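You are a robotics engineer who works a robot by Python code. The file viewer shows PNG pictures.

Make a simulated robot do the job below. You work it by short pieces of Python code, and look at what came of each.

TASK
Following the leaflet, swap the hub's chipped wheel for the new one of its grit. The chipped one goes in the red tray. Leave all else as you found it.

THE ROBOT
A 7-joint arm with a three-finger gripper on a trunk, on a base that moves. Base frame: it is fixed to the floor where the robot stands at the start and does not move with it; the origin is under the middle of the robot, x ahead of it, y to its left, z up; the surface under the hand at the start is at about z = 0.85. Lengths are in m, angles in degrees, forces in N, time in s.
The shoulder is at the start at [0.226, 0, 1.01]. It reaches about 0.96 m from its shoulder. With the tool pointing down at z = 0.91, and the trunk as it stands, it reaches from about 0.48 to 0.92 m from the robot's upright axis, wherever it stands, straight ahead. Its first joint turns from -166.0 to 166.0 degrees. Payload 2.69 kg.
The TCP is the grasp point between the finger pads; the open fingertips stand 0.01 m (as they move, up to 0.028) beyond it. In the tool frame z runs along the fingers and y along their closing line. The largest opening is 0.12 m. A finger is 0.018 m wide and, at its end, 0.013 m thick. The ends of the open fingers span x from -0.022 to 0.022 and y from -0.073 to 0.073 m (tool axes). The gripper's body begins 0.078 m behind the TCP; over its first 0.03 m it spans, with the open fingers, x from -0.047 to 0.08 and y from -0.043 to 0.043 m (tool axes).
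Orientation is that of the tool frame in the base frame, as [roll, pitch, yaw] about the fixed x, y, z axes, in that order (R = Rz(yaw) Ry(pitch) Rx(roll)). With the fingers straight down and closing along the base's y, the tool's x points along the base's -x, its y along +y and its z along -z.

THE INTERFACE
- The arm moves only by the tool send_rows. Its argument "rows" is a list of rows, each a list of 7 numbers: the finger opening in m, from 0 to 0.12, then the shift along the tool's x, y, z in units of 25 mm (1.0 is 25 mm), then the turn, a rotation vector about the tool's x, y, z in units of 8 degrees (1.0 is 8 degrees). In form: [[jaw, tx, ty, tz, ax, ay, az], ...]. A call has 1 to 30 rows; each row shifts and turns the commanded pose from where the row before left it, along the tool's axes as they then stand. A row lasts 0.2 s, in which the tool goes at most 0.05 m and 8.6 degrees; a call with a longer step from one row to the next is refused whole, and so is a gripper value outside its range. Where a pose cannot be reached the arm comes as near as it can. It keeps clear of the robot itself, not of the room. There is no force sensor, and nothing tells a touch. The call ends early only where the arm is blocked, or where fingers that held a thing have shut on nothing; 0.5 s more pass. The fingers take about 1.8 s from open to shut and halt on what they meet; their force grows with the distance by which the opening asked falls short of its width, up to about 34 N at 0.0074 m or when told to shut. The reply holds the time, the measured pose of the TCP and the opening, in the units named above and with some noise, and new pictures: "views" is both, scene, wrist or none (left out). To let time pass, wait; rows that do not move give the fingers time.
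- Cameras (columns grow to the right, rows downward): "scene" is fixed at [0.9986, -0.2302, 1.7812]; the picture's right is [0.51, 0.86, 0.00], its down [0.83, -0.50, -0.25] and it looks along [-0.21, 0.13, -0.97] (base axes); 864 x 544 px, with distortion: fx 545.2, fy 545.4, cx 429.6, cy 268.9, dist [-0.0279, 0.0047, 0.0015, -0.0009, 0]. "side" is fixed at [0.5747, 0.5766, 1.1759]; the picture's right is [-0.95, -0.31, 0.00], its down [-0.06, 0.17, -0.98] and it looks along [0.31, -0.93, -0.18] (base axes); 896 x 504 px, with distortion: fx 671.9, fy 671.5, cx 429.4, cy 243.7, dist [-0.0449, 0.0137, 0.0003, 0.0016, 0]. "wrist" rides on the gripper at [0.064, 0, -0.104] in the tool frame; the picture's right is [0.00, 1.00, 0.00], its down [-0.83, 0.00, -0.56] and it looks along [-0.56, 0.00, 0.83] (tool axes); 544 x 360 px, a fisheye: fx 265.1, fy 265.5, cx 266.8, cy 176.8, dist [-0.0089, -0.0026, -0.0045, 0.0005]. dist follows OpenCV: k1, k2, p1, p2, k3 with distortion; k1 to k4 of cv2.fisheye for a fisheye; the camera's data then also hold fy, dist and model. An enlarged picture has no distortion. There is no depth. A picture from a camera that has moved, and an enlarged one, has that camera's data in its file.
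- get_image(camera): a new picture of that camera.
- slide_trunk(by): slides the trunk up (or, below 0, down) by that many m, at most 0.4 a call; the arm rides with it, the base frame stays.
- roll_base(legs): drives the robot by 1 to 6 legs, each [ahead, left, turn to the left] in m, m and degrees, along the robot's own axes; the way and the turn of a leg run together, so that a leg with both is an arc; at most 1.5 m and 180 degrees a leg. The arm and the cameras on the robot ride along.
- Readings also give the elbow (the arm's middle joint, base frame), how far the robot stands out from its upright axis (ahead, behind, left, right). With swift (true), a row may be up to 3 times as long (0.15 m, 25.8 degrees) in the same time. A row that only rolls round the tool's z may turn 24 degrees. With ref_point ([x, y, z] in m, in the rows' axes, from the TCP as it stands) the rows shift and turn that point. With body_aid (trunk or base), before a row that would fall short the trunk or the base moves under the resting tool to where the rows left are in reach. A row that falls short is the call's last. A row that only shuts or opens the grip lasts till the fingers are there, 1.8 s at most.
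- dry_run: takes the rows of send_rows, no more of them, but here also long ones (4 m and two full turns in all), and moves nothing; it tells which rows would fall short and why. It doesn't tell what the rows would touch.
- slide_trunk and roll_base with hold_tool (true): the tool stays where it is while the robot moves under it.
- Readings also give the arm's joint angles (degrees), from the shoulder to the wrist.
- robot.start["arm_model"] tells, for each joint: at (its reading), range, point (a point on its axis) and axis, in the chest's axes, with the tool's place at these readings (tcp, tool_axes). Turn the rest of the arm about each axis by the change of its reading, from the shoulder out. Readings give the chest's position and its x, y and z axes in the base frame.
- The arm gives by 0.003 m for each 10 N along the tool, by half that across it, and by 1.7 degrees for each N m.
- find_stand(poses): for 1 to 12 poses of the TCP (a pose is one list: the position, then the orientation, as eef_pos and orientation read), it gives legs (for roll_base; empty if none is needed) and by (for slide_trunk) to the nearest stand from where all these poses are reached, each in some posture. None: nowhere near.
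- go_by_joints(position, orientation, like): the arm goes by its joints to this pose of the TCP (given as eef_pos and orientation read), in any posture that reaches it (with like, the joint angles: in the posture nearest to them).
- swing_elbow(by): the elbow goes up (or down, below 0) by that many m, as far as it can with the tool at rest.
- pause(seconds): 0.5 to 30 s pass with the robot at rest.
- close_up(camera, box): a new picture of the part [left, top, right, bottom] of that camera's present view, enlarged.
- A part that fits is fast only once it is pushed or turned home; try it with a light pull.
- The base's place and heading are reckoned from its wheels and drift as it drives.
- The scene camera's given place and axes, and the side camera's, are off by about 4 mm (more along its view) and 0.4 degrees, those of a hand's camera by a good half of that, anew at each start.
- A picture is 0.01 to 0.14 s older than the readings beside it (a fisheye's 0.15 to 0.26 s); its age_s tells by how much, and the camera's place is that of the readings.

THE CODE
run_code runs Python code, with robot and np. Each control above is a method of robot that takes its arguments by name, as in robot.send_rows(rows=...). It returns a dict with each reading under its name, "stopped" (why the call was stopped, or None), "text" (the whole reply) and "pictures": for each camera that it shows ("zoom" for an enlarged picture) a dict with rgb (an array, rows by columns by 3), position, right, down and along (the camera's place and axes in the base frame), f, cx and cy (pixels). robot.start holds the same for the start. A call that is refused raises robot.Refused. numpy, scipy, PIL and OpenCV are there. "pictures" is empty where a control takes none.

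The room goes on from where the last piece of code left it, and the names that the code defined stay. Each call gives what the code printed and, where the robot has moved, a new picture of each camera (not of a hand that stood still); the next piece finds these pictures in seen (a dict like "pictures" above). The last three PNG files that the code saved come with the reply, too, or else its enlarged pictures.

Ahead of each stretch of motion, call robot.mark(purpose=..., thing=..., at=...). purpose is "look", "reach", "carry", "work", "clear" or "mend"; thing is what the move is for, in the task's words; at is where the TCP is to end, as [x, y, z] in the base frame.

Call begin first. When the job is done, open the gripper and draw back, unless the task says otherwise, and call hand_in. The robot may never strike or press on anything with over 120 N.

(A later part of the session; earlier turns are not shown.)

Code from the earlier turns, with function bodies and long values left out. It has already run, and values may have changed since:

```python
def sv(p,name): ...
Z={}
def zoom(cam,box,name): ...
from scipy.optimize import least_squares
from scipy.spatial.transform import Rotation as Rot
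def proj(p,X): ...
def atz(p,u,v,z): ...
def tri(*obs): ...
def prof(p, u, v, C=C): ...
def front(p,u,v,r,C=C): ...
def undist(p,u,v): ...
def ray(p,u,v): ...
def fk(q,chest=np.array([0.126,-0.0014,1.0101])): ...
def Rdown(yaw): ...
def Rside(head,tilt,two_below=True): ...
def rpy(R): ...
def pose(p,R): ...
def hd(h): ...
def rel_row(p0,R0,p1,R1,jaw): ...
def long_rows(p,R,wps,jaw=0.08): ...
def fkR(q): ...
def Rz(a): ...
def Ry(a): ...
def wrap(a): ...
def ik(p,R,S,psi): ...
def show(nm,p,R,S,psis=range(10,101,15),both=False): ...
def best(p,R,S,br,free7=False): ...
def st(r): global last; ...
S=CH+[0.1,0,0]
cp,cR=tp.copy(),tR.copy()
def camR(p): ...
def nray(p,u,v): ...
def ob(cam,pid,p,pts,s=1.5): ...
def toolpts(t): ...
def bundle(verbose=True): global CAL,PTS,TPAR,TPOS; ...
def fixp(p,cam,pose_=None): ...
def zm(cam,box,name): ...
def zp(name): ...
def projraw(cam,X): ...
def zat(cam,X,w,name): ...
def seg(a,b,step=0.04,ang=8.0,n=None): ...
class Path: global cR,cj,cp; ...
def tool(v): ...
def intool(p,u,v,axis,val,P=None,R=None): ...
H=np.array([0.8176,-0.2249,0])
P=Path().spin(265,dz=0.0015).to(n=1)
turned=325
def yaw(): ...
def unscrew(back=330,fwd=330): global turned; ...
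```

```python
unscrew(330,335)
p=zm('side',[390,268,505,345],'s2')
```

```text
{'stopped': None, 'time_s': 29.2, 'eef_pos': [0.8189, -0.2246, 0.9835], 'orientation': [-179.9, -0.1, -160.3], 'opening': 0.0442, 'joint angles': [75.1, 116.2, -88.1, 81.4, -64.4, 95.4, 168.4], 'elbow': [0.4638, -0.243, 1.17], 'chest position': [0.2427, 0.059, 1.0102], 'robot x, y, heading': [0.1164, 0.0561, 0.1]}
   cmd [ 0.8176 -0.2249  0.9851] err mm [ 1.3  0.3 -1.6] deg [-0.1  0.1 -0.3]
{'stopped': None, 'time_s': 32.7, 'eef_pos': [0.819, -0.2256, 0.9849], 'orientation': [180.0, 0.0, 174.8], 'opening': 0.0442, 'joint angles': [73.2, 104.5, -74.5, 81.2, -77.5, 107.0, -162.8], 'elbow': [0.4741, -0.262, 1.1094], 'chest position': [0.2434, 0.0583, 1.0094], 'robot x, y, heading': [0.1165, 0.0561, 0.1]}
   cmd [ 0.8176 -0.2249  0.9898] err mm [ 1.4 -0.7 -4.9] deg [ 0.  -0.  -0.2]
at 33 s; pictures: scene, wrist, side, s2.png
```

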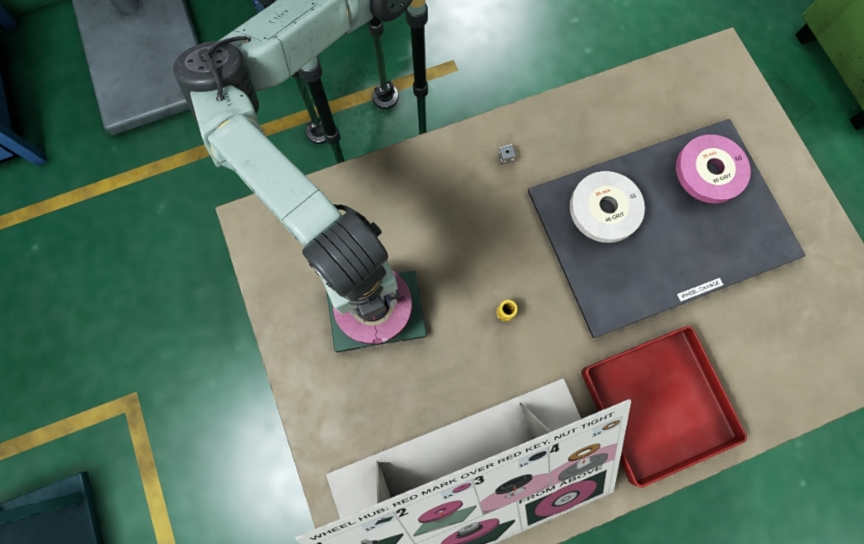

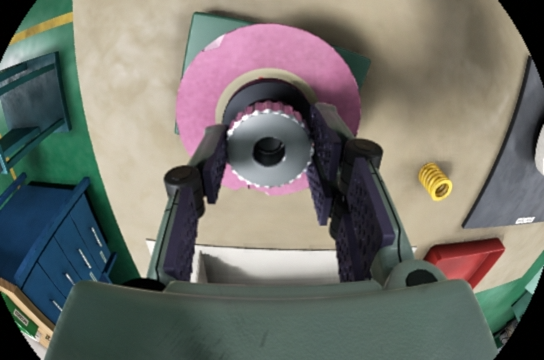

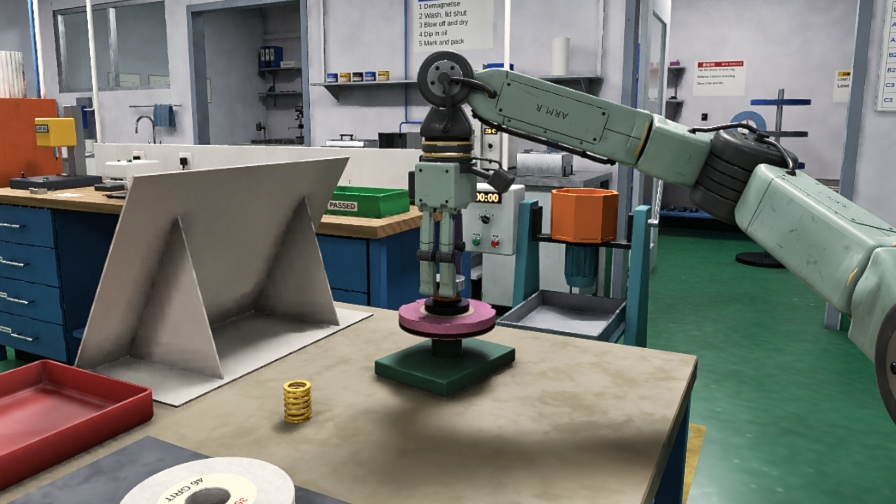

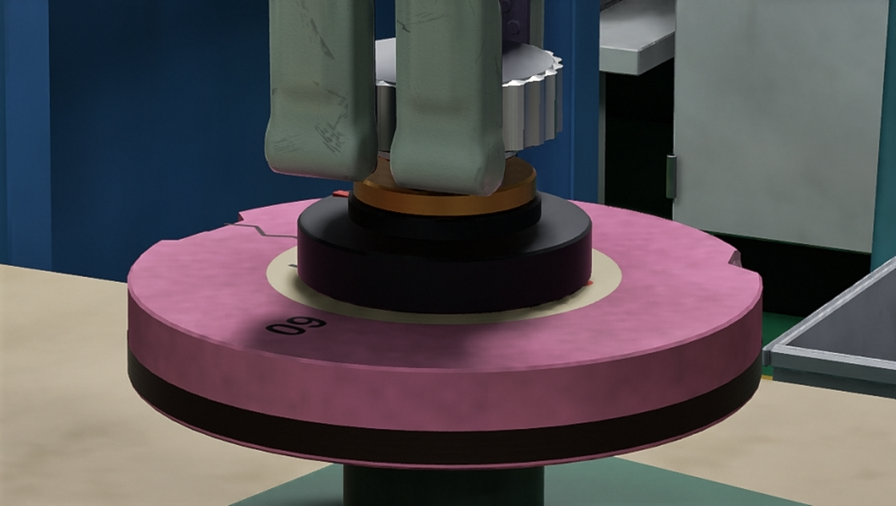

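```python
unscrew(335,335)
p=zm('side',[390,262,505,339],'s2')
w=zat('wrist',H+[0,0,0.975],200,'w1')
```

```text
{'stopped': None, 'time_s': 37.7, 'eef_pos': [0.8184, -0.2256, 0.986], 'orientation': [-179.8, 0.0, -159.9], 'opening': 0.0453, 'joint angles': [75.3, 117.0, -88.6, 81.6, -63.7, 95.0, 167.8], 'elbow': [0.4608, -0.2425, 1.1737], 'chest position': [0.2425, 0.0581, 1.0092], 'robot x, y, heading': [0.1164, 0.0561, 0.0]}
   cmd [ 0.8176 -0.2249  0.987 ] err mm [ 0.8 -0.7 -1. ] deg [-0.2 -0.1  0.1]
{'stopped': None, 'time_s': 41.2, 'eef_pos': [0.8182, -0.2248, 0.9879], 'orientation': [179.8, 0.0, 174.9], 'opening': 0.0445, 'joint angles': [73.1, 104.6, -74.4, 80.9, -77.3, 107.2, -163.1], 'elbow': [0.4768, -0.2617, 1.1085], 'chest position': [0.2429, 0.0581, 1.0087], 'robot x, y, heading': [0.1164, 0.0561, 0.1]}
   cmd [ 0.8176 -0.2249  0.9917] err mm [ 0.6  0.1 -3.8] deg [ 0.2 -0.  -0.1]
at 41 s; pictures: scene, wrist, side, s2.png, w1.png
```

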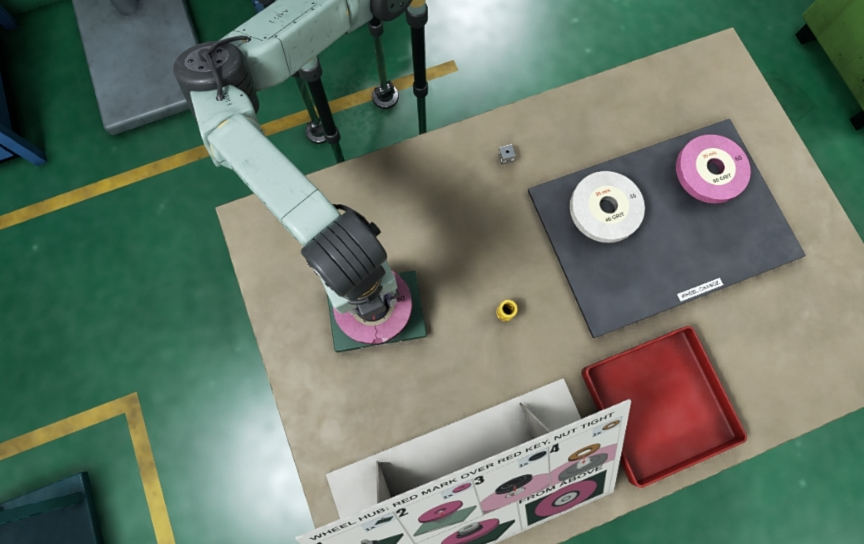

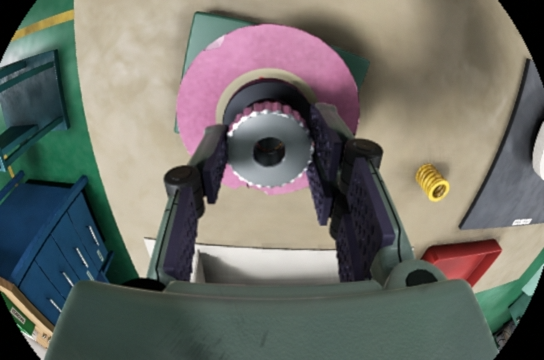

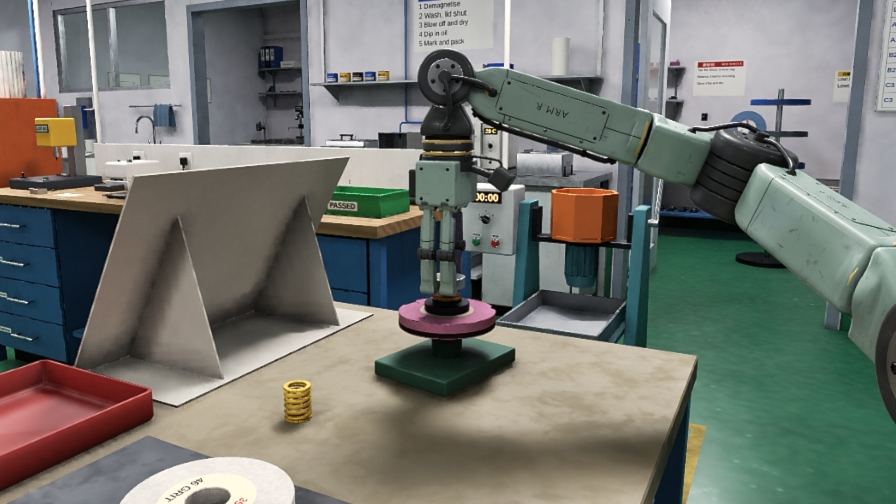

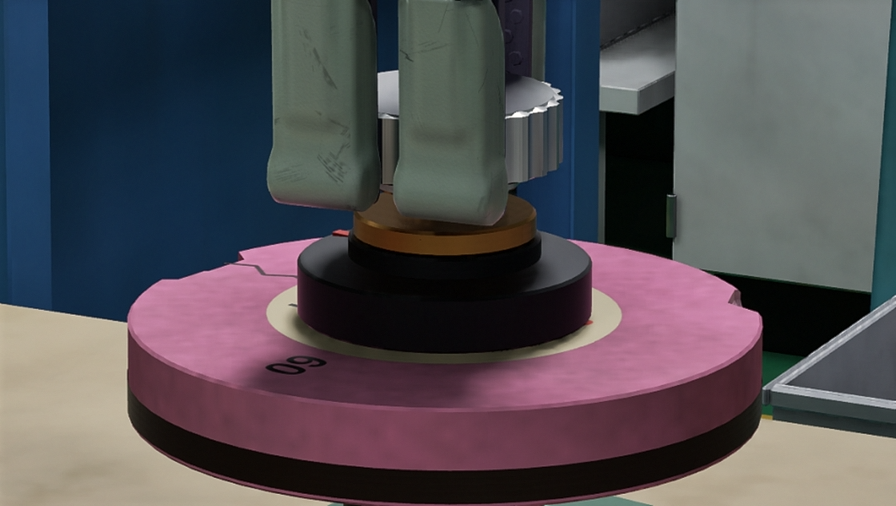

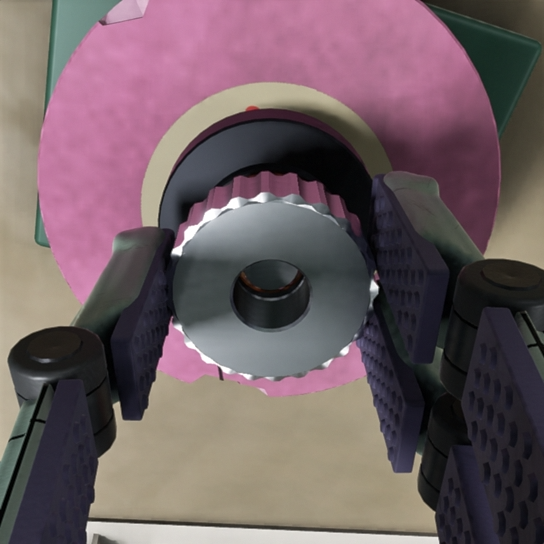

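```python
unscrew(335,150)
p=zm('side',[390,262,505,339],'s2')
w=zat('wrist',H+[0,0,0.975],200,'w1')
```

```text
{'stopped': None, 'time_s': 46.2, 'eef_pos': [0.818, -0.2248, 0.9875], 'orientation': [-179.8, 0.1, -160.3], 'opening': 0.0445, 'joint angles': [75.2, 116.4, -87.7, 81.4, -64.4, 95.7, 168.4], 'elbow': [0.4583, -0.2459, 1.17], 'chest position': [0.2426, 0.0581, 1.0088], 'robot x, y, heading': [0.1165, 0.0561, 0.0]}
   cmd [ 0.8176 -0.2249  0.9889] err mm [ 0.4  0.1 -1.4] deg [-0.2 -0.2 -0.3]
{'stopped': None, 'time_s': 49.0, 'eef_pos': [0.8181, -0.2249, 0.9905], 'orientation': [-180.0, -0.1, -10.2], 'opening': 0.0445, 'joint angles': [73.9, 107.7, -77.4, 80.9, -74.0, 104.5, 21.4], 'elbow': [0.4707, -0.2601, 1.1258], 'chest position': [0.2426, 0.0582, 1.0092], 'robot x, y, heading': [0.1164, 0.0561, 0.1]}
   cmd [ 0.8176 -0.2249  0.9925] err mm [ 0.5  0.  -2. ] deg [-0.  -0.1 -0.2]
at 49 s; pictures: scene, wrist, side, s2.png, w1.png
```

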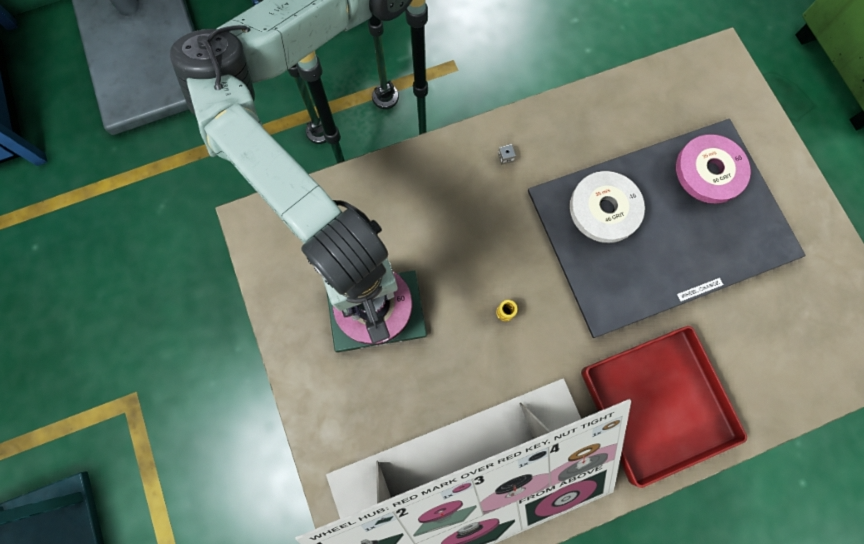

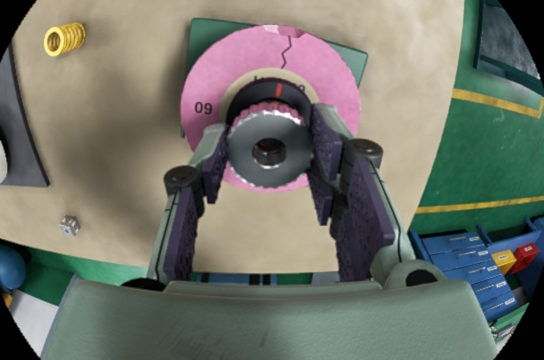

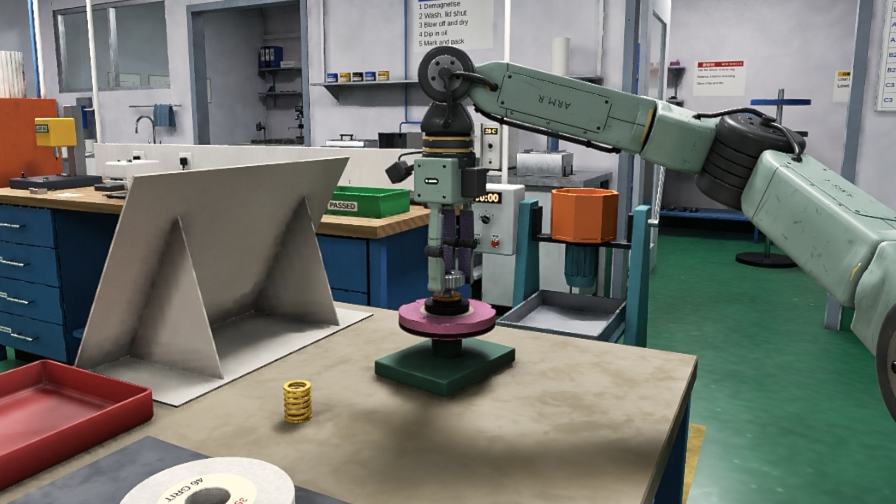

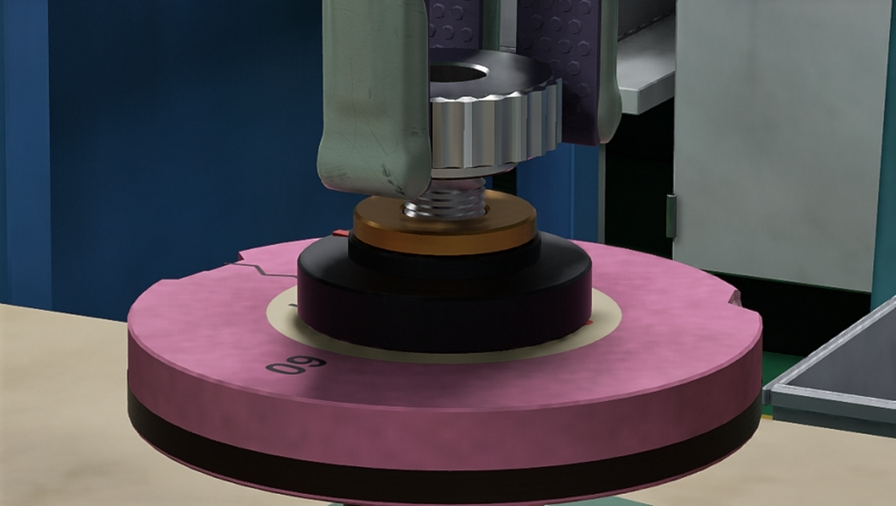

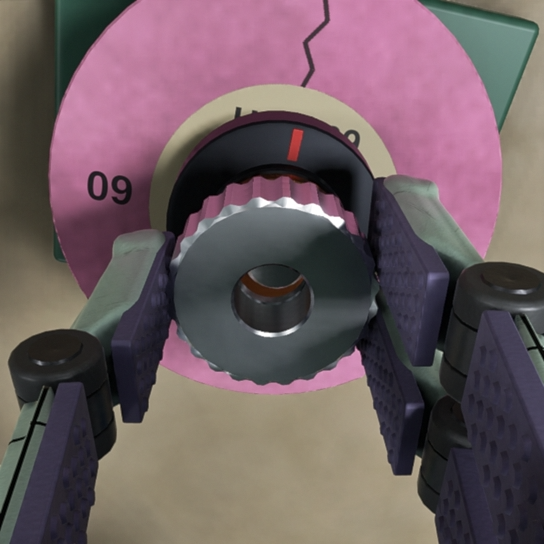

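```python
def fillet(pts,r):
    pts=[np.array(p,float) for p in pts];out=[pts[0]]
    rs=r if hasattr(r,'__len__') else [r]*(len(pts)-2)
    for i,(a,b,c) in enumerate(zip(pts,pts[1:],pts[2:])):
        la,lc=np.linalg.norm(a-b),np.linalg.norm(c-b)
        ra=min(rs[i],la*(1 if i==0 else .5));rc=min(rs[i],lc*(1 if i==len(pts)-3 else .5))
        A=b+(a-b)/la*ra;Cc=b+(c-b)/lc*rc
        out+=[(1-t)**2*A+2*t*(1-t)*b+t*t*Cc for t in np.linspace(0,1,15)]
    out.append(pts[-1]);return np.array(out)
def flow(s,pts,R=None,j=None,r=0.03,v=0.036,rot=(0.1,0.85),jat=0.0,n=None,ang=8.0):
    p0,Ra,j0=s.L[-1];c=fillet([p0]+list(pts),r);d=np.r_[0,np.cumsum(np.linalg.norm(np.diff(c,axis=0),axis=1))]
    rv=np.zeros(3) if R is None else (np.array([0,0,-np.radians(R)]) if np.isscalar(R) else Rot.from_matrix(Ra.T@R).as_rotvec())
    n=n or int(np.ceil(max(d[-1]/v*1.45,np.degrees(np.linalg.norm(rv))/ang/(rot[1]-rot[0]),3)))
    t=(np.arange(n)+.5)/n;w=np.minimum(1,np.minimum(t/0.25,(1-t)/0.37));u=np.cumsum(w)/w.sum()
    for i,x in enumerate(u):
        f=np.clip(((i+1)/n-rot[0])/(rot[1]-rot[0]),0,1)
        s.L.append((np.array([np.interp(x*d[-1],d,c[:,k]) for k in range(3)]),Ra@Rot.from_rotvec(rv*f).as_matrix(),j0 if (j is None or (i+1)/n<jat) else j))
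    return s
Path.flow=flow
nt=fixp(Z['nuttop'],'scene');mk=atz(nt,460,475,0.9417)-atz(nt,416.5,269,0.9688);print('mark dir',np.degrees(np.arctan2(mk[1],mk[0])),mk)
print('base dir',np.degrees(np.arctan2(*(PTS['bc2']-PTS['bc1'])[1::-1])))
PN=np.array([0.80,0.045,0]);PW=np.array([0.80,-0.012,0]);PF=np.array([0.80,-0.076,0])
robot.mark(purpose='carry',thing='nut',at=[0.80,0.045,0.88])
P=Path().flow([H+[0,0,1.025],PN+[0,0,0.99],PN+[0,0,0.885]],R=Rdown(107),r=[0.022,0.07]).to(n=1)
if P.dry(): P.go()
p=zat('side',PN+[0,0,0.865],200,'s1');p2=zm('side',[390,268,505,345],'s2');zm('scene',[330,272,412,326],'c1')
```

```text
mark dir -21.195314974537222 [ 0.0255 -0.0099 -0.0271]
base dir -21.14035875095482
17 rows: every row is in reach
{'stopped': 'stopped in row 6: the held thing left the tool; the commanded pose is now the measured one', 'time_s': 50.4, 'eef_pos': [0.8112, -0.1454, 1.0163], 'orientation': [179.9, 0.0, -28.1], 'opening': 0.0319, 'joint angles': [72.2, 112.3, -76.1, 88.4, -67.5, 103.6, 49.9], 'elbow': [0.4782, -0.2448, 1.1562], 'chest position': [0.2427, 0.0585, 1.0092], 'robot x, y, heading': [0.1165, 0.0562, 0.1]}
   cmd [0.8   0.045 0.885] err mm [  11.2 -190.4  131.3] deg [-0.1  0.1 44.9]
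time_s: 50.4
eef_pos: [0.8112, -0.1454, 1.0163]
orientation: [179.9, 0.0, -28.1]
opening: 0.0319
joint angles: [72.2, 112.3, -76.1, 88.4, -67.5, 103.6, 49.9]
elbow: [0.4782, -0.2448, 1.1562]
joints allow a turn about the tool's z of: [50.0, -220.0]
trunk travel left (down, up): [-0.587, 0.026]
robot x, y, heading: [0.1165, 0.0562, 0.1]
stands out: [0.776, 0.306, 0.306, 0.374]
chest position: [0.2427, 0.0585, 1.0092]
chest axes: [[1.0, 0.0026, -0.0002], [-0.0026, 1.0, -0.0003], [0.0002, 0.0003, 1.0]]
stopped in row 6: the held thing left the tool; the commanded pose is now the measured one
Traceback (most recent call last):
  File "code32", line 26, in <module>
    if P.dry(): P.go()
                ~~~~^^
  File "code20", line 46, in go
    if r['stopped']: print(r['text']);raise RuntimeError('stopped')
                                      ^^^^^^^^^^^^^^^^^^^^^^^^^^^^^
RuntimeError: stopped
at 50 s; pictures: scene, wrist, side
```

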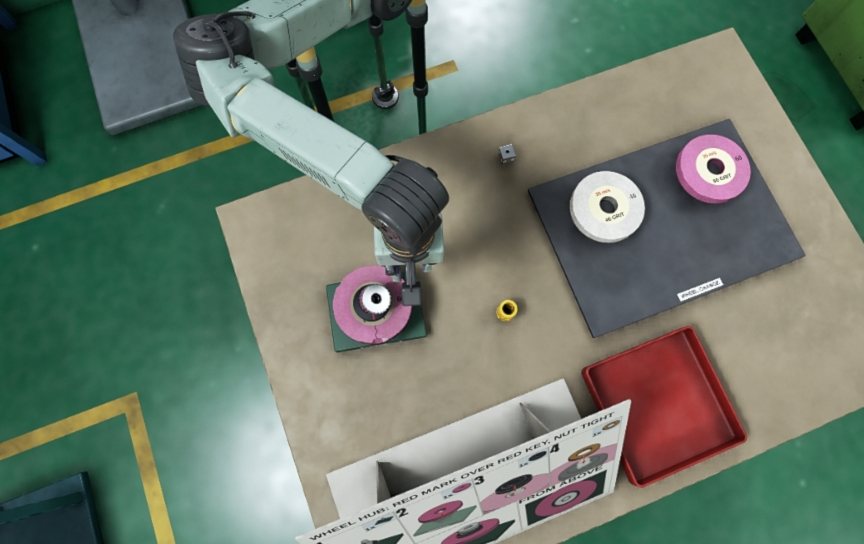

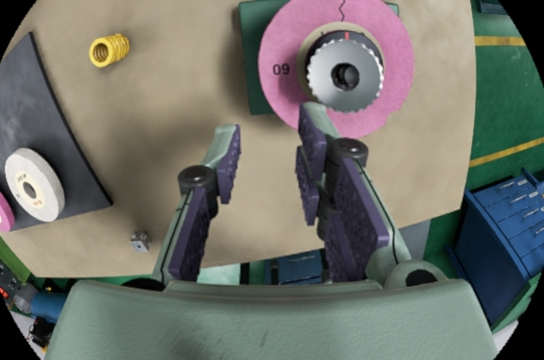

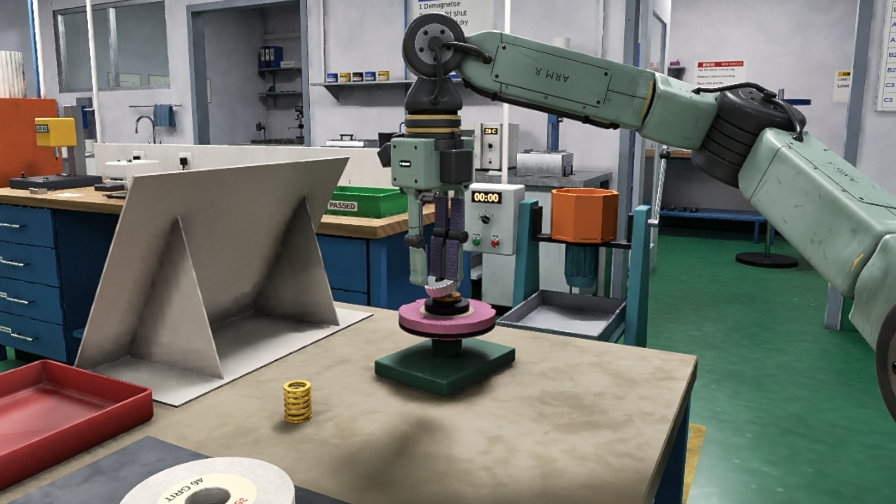

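```python
cp=np.array(last['eef_pos']);cR=Rot.from_euler('xyz',last['orientation'],degrees=True).as_matrix();cj=0.032
p2=zm('side',[385,255,505,335],'s2');zm('scene',[330,272,412,326],'c1');zat('wrist',H+[0,0,0.97],140,'w1')
```

```text
at 50 s; pictures: s2.png, c1.png, w1.png
```

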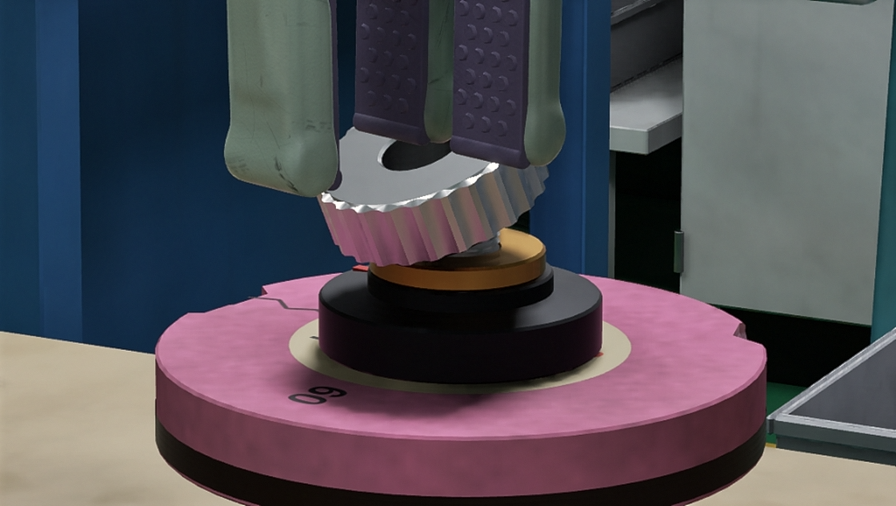

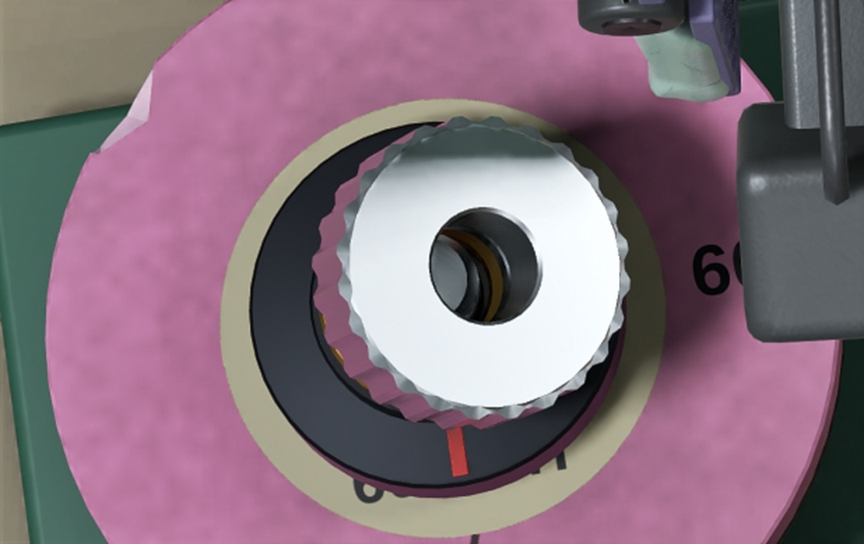

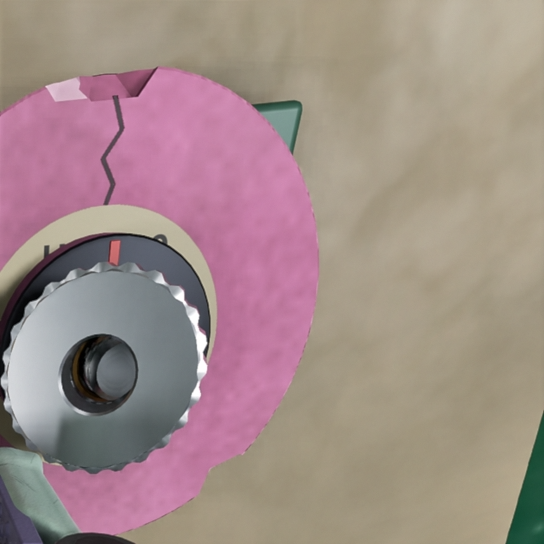

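```python
robot.mark(purpose='mend',thing='nut',at=[0.823,-0.212,0.985])
r=st(robot.pause(seconds=0.5))
cp=np.array(last['eef_pos'])+[-0.0008,0,0.001];cR=Rot.from_euler('xyz',last['orientation'],degrees=True).as_matrix()
p2=zm('side',[385,255,505,335],'s2');c1=zm('scene',[330,272,412,326],'c1');w1=zat('wrist',H+[0,0.01,0.97],120,'w1')
```

```text
{'stopped': None, 'time_s': 50.9, 'eef_pos': [0.811, -0.1456, 1.0164], 'orientation': [179.9, 0.0, -28.1], 'opening': 0.0319, 'joint angles': [72.2, 112.4, -76.1, 88.4, -67.5, 103.6, 49.9], 'elbow': [0.4782, -0.2448, 1.1562], 'chest position': [0.2425, 0.0582, 1.0092], 'robot x, y, heading': [0.1164, 0.0561, 0.1]}
at 51 s; pictures: scene, wrist, side, s2.png, c1.png, w1.png
```

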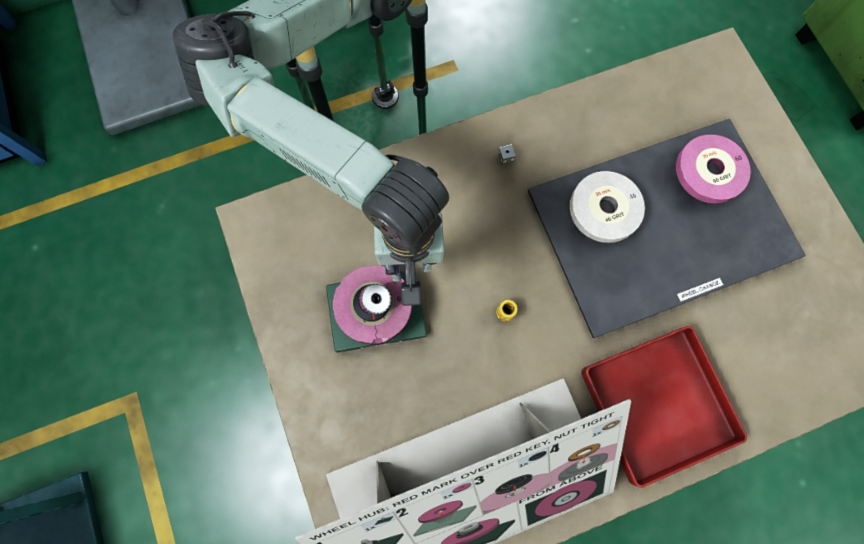

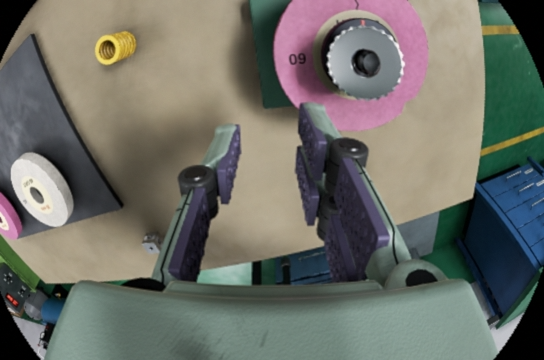

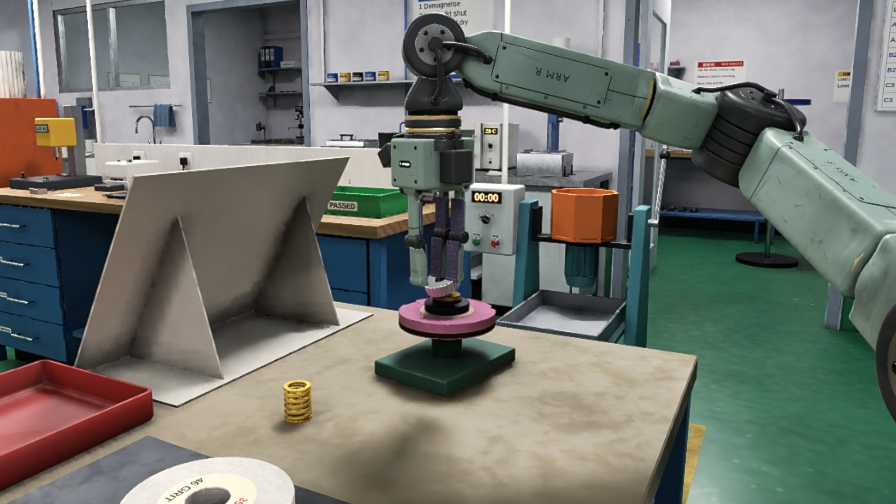

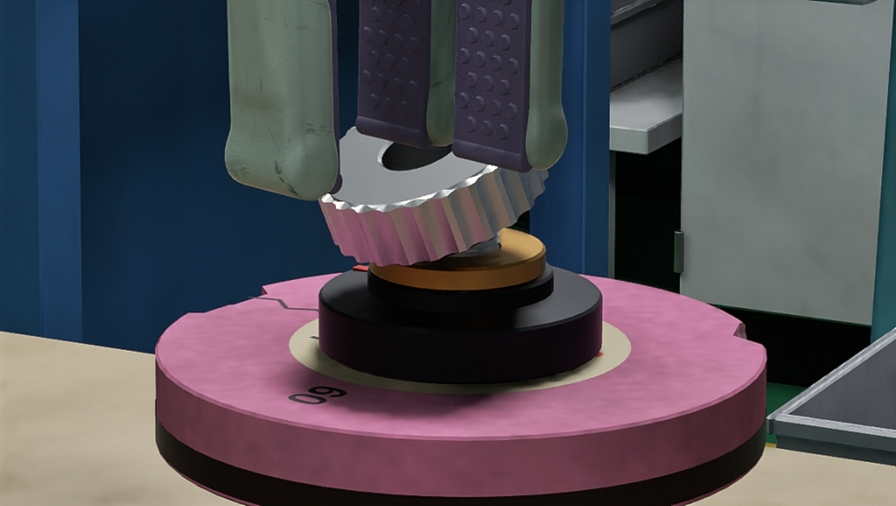

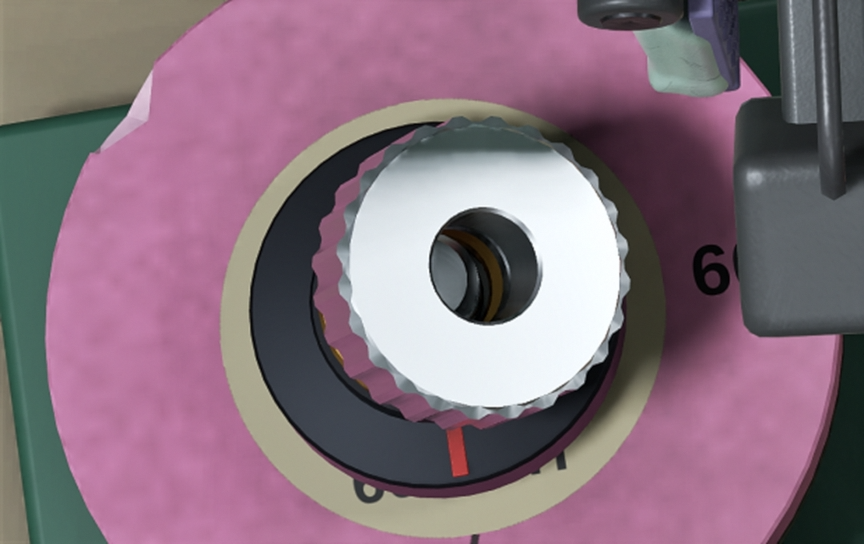

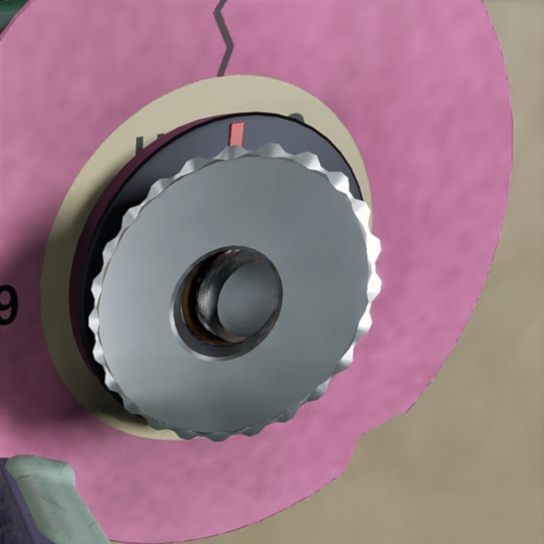

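```python
def fitcirc(obs,c0,r0,n0=(0,0),fixn=False,fixr=False,fixz=False):
    # obs: (pic, radius index, [(u,v)..], dz along normal)
    th=np.linspace(0,2*np.pi,721)
    def circ(c,n,r):
        a=np.cross(n,[0,1,0]);a/=np.linalg.norm(a);b=np.cross(n,a);return c+r*(np.cos(th)[:,None]*a+np.sin(th)[:,None]*b)
    def f(x):
        n=np.r_[x[3:5],1];n/=np.linalg.norm(n);out=[]
        for o in obs:
            p,k,pts=o[:3];dz=o[3] if len(o)>3 else 0
            uv=proj(p,circ(x[:3]+n*dz,n,x[5+k]))
            for q in pts:
                i=np.argmin(np.linalg.norm(uv[:-1]-q,axis=1));t=uv[i+1]-uv[i];t/=np.linalg.norm(t);e=q-uv[i];out.append(t[0]*e[1]-t[1]*e[0])
        return np.r_[out,(x[3:5]-n0)*(1e4 if fixn else 0),(x[5:]-r0)*(1e6 if fixr else 0),(x[2]-c0[2])*(1e6 if fixz else 0)]
    so=least_squares(f,np.r_[c0,n0,r0],x_scale=np.r_[[.001]*3,.02,.02,[.001]*len(r0)],diff_step=None)
    n=np.r_[so.x[3:5],1];n/=np.linalg.norm(n)
    print('c',so.x[:3],'n',n,'tilt',round(np.degrees(np.arccos(n[2])),1),'dir',round(np.degrees(np.arctan2(n[1],n[0]))),'r',so.x[5:],'rms',round(float(np.sqrt(np.mean(so.fun**2))),2))
    return so.x[:3],n,so.x[5:]
nc,nn,_=fitcirc([(c1,0,[(429,265),(544,267),(487,207),(487,325)]),(c1,1,[(350,262),(620,268),(485,127),(487,407),(390,367),(580,367),(578,167)]),
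 (p2,0,[(377,160),(400,172),(430,166)]),(p2,1,[(350,205),(395,204),(430,195),(462,181)]),
 (w1,0,[(169,310),(283,295),(234,245),(219,361)]),(w1,1,[(99,325),(368,275),(262,156),(208,433)])],np.array([0.823,-0.214,0.974]),np.array([0.0088,0.021]),n0=(0.2,0.3))
print(np.degrees(np.arctan2(nn[1],nn[0])))
def Rtilt(n,yw):
    ax=np.cross([0,0,1.],n);return Rot.from_rotvec(ax/np.linalg.norm(ax)*np.arccos(n[2])).as_matrix()@Rdown(yw)
show('nut',nc+nn*0.013,Rtilt(nn,150),S,range(60,101,10))
show('nut pre',nc+nn*0.05,Rtilt(nn,150),S,range(60,101,10))
```

```text
c [ 0.8232 -0.216   0.9737] n [0.2574 0.3556 0.8985] tilt 26.0 dir 54 r [0.0091 0.0214] rms 2.07
54.098654276848016
nut
   60 [  59  123 -102   78  -73  106   42] [ 0.53 -0.19  1.2 ] 1
   70 [ 60 116 -94  78 -80 113  44] [ 0.53 -0.2   1.17] 2
   80 [ 60 110 -86  78 -87 119  44] [ 0.54 -0.22  1.14] -4
   90 [ 59 104 -78  78 -95 125  44] [ 0.55 -0.22  1.1 ] -10
   100 [  58   98  -71   78 -104  131   43] [ 0.56 -0.22  1.07] -16
nut pre
   60 [  56  124 -101   73  -72  110   41] [ 0.54 -0.17  1.21] 0
   70 [ 57 118 -93  73 -79 116  42] [ 0.55 -0.19  1.18] -1
   80 [ 57 112 -85  73 -87 122  43] [ 0.55 -0.2   1.15] -7
   90 [ 56 107 -77  73 -95 127  43] [ 0.56 -0.21  1.12] -12
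   100 [  54  101  -70   73 -104  133   42] [ 0.58 -0.21  1.09] -18
at 51 s; pictures: none, as the robot has not moved
```

```python
def nvec(t,h): t,h=np.radians([t,h]);return np.array([np.sin(t)*np.cos(h),np.sin(t)*np.sin(h),np.cos(t)])
mid=nc-nn*0.007
for t in (23,21,19):
    n2=nvec(t,54);g=mid+n2*0.020
    P=Path().flow([g+n2*0.05,g],R=Rtilt(n2,146),j=0.066,r=0.02,rot=(0.0,0.55),n=11).to(n=2)
    if P.dry(): break
print(t,np.array([l[0] for l in P.L]))
```

```text
13 rows: every row is in reach
23 [[ 0.8102 -0.1456  1.0174]
 [ 0.8113 -0.1477  1.018 ]
 [ 0.8146 -0.1539  1.0198]
 [ 0.8202 -0.1643  1.0227]
 [ 0.8263 -0.1757  1.0259]
 [ 0.8321 -0.1874  1.0279]
 [ 0.8343 -0.1984  1.0217]
 [ 0.832  -0.2039  1.0099]
 [ 0.8293 -0.2076  0.9994]
 [ 0.8275 -0.2101  0.9918]
 [ 0.8263 -0.2117  0.9873]
 [ 0.826  -0.2122  0.9858]
 [ 0.826  -0.2122  0.9858]
 [ 0.826  -0.2122  0.9858]]
at 51 s; pictures: scene, wrist, side
```

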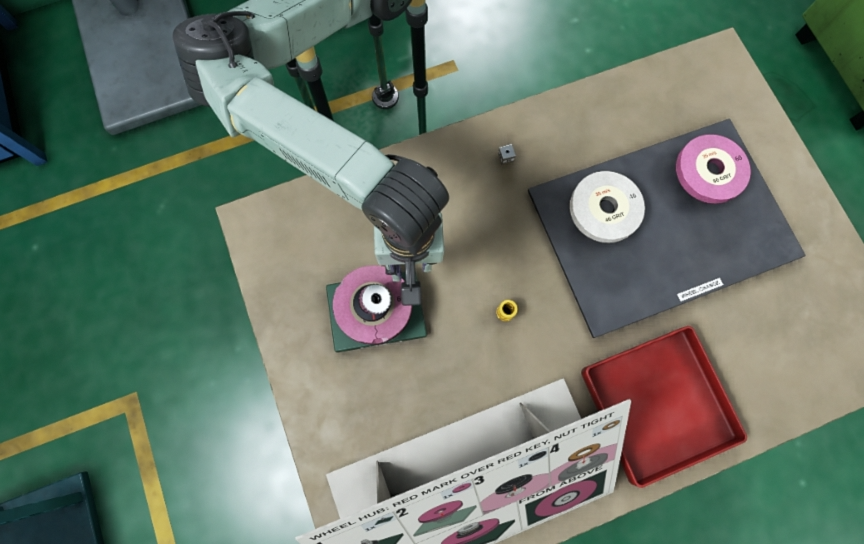

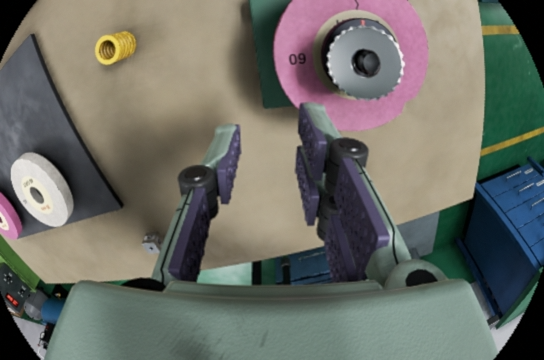

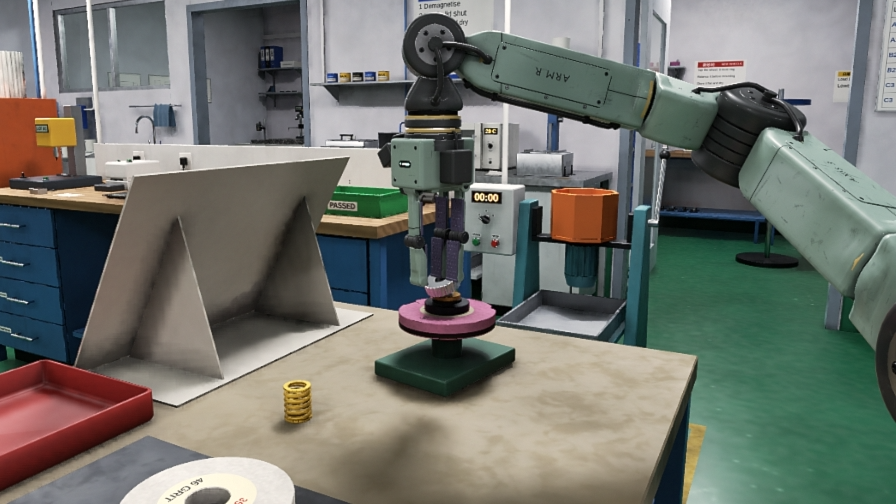

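```python
robot.mark(purpose='mend',thing='nut',at=[float(x) for x in g])
P.go()
p2=zm('side',[385,255,505,335],'s2');w1=zat('wrist',nc,200,'w1');print(proj(w1,nc))
```

```text
{'stopped': None, 'time_s': 54.3, 'eef_pos': [0.8272, -0.2136, 0.9851], 'orientation': [157.0, 0.8, -34.1], 'opening': 0.0658, 'joint angles': [61.6, 115.8, -92.3, 77.7, -79.1, 111.3, 47.2], 'elbow': [0.5294, -0.208, 1.1613], 'chest position': [0.2426, 0.0583, 1.0092], 'robot x, y, heading': [0.1164, 0.0561, 0.1]}
   cmd [ 0.826  -0.2122  0.9858] err mm [ 1.2 -1.4 -0.7] deg [0.  0.  0.1]
[[272.1955 287.5611]]
at 54 s; pictures: scene, wrist, side, s2.png, w1.png
```

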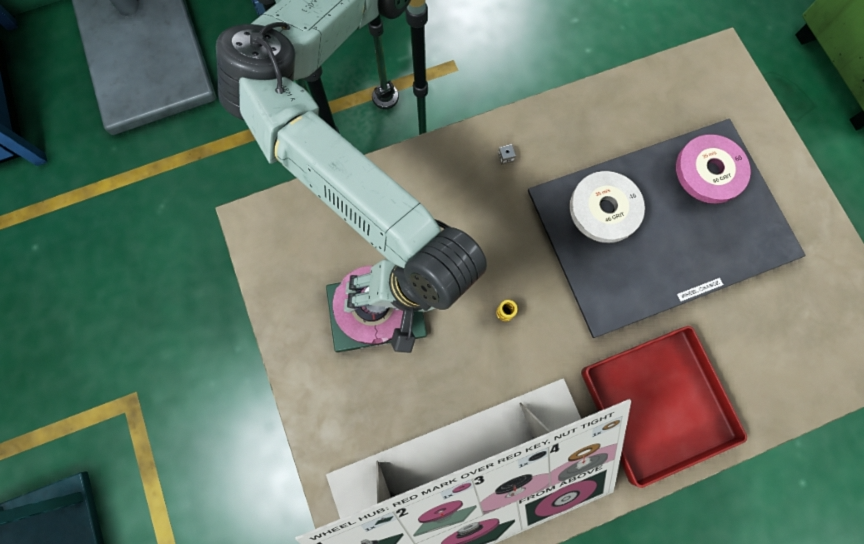

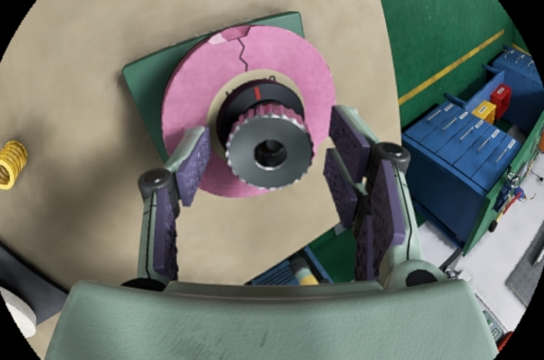

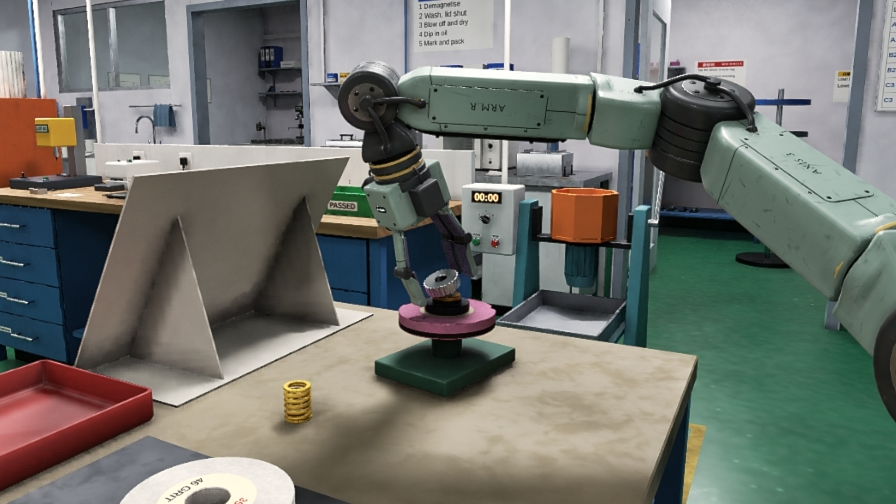

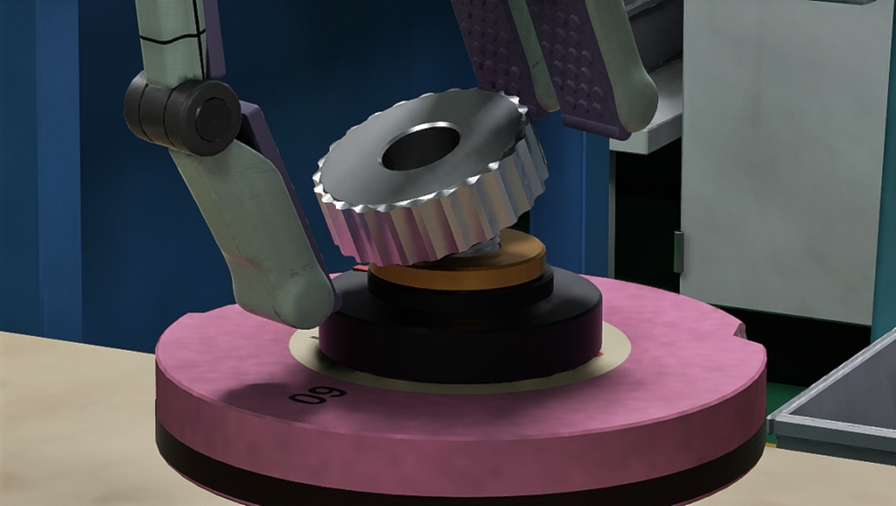

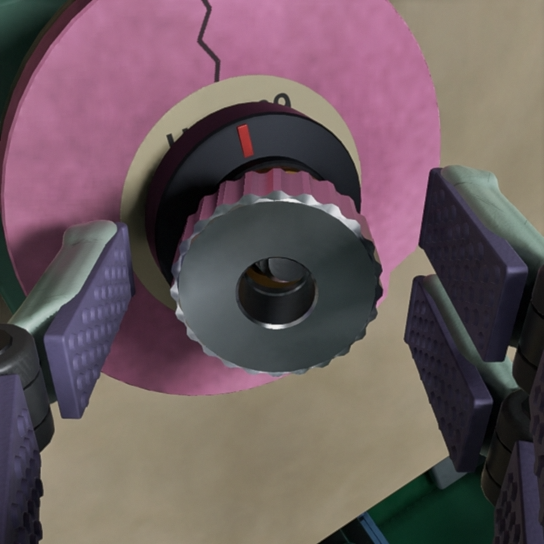

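```python
Path().to(tool([-0.0006,0.0007,0.0005])[0],j=0.054,n=1).to(j=0.03,n=1).go()
w1=zat('wrist',nc,200,'w0')
Path().to(dp=nvec(14,54)*0.006,n=3).to(dp=nvec(14,54)*0.010,n=2).to(n=1).go()
p2=zm('side',[385,245,505,325],'s2');w1=zat('wrist',tool([0,0,0.013])[0],200,'w1')
```

```text
{'stopped': None, 'time_s': 55.4, 'eef_pos': [0.8267, -0.213, 0.9844], 'orientation': [157.0, 0.8, -34.1], 'opening': 0.0441, 'joint angles': [61.9, 115.8, -92.2, 78.1, -79.1, 111.2, 47.3], 'elbow': [0.5289, -0.2087, 1.1657], 'chest position': [0.2425, 0.0583, 1.0092], 'robot x, y, heading': [0.1164, 0.0561, 0.1]}
   cmd [ 0.825  -0.2126  0.9856] err mm [ 1.7 -0.4 -1.2] deg [0.  0.  0.1]
{'stopped': None, 'time_s': 56.8, 'eef_pos': [0.8296, -0.2102, 0.9989], 'orientation': [157.0, 0.8, -34.1], 'opening': 0.0441, 'joint angles': [60.7, 116.8, -91.9, 75.9, -78.6, 112.5, 46.3], 'elbow': [0.5314, -0.206, 1.1716], 'chest position': [0.2426, 0.0582, 1.0092], 'robot x, y, heading': [0.1164, 0.0561, 0.1]}
   cmd [ 0.8273 -0.2094  1.0011] err mm [ 2.3 -0.8 -2.2] deg [0.  0.  0.1]
at 57 s; pictures: scene, wrist, side, w0.png, s2.png, w1.png
```

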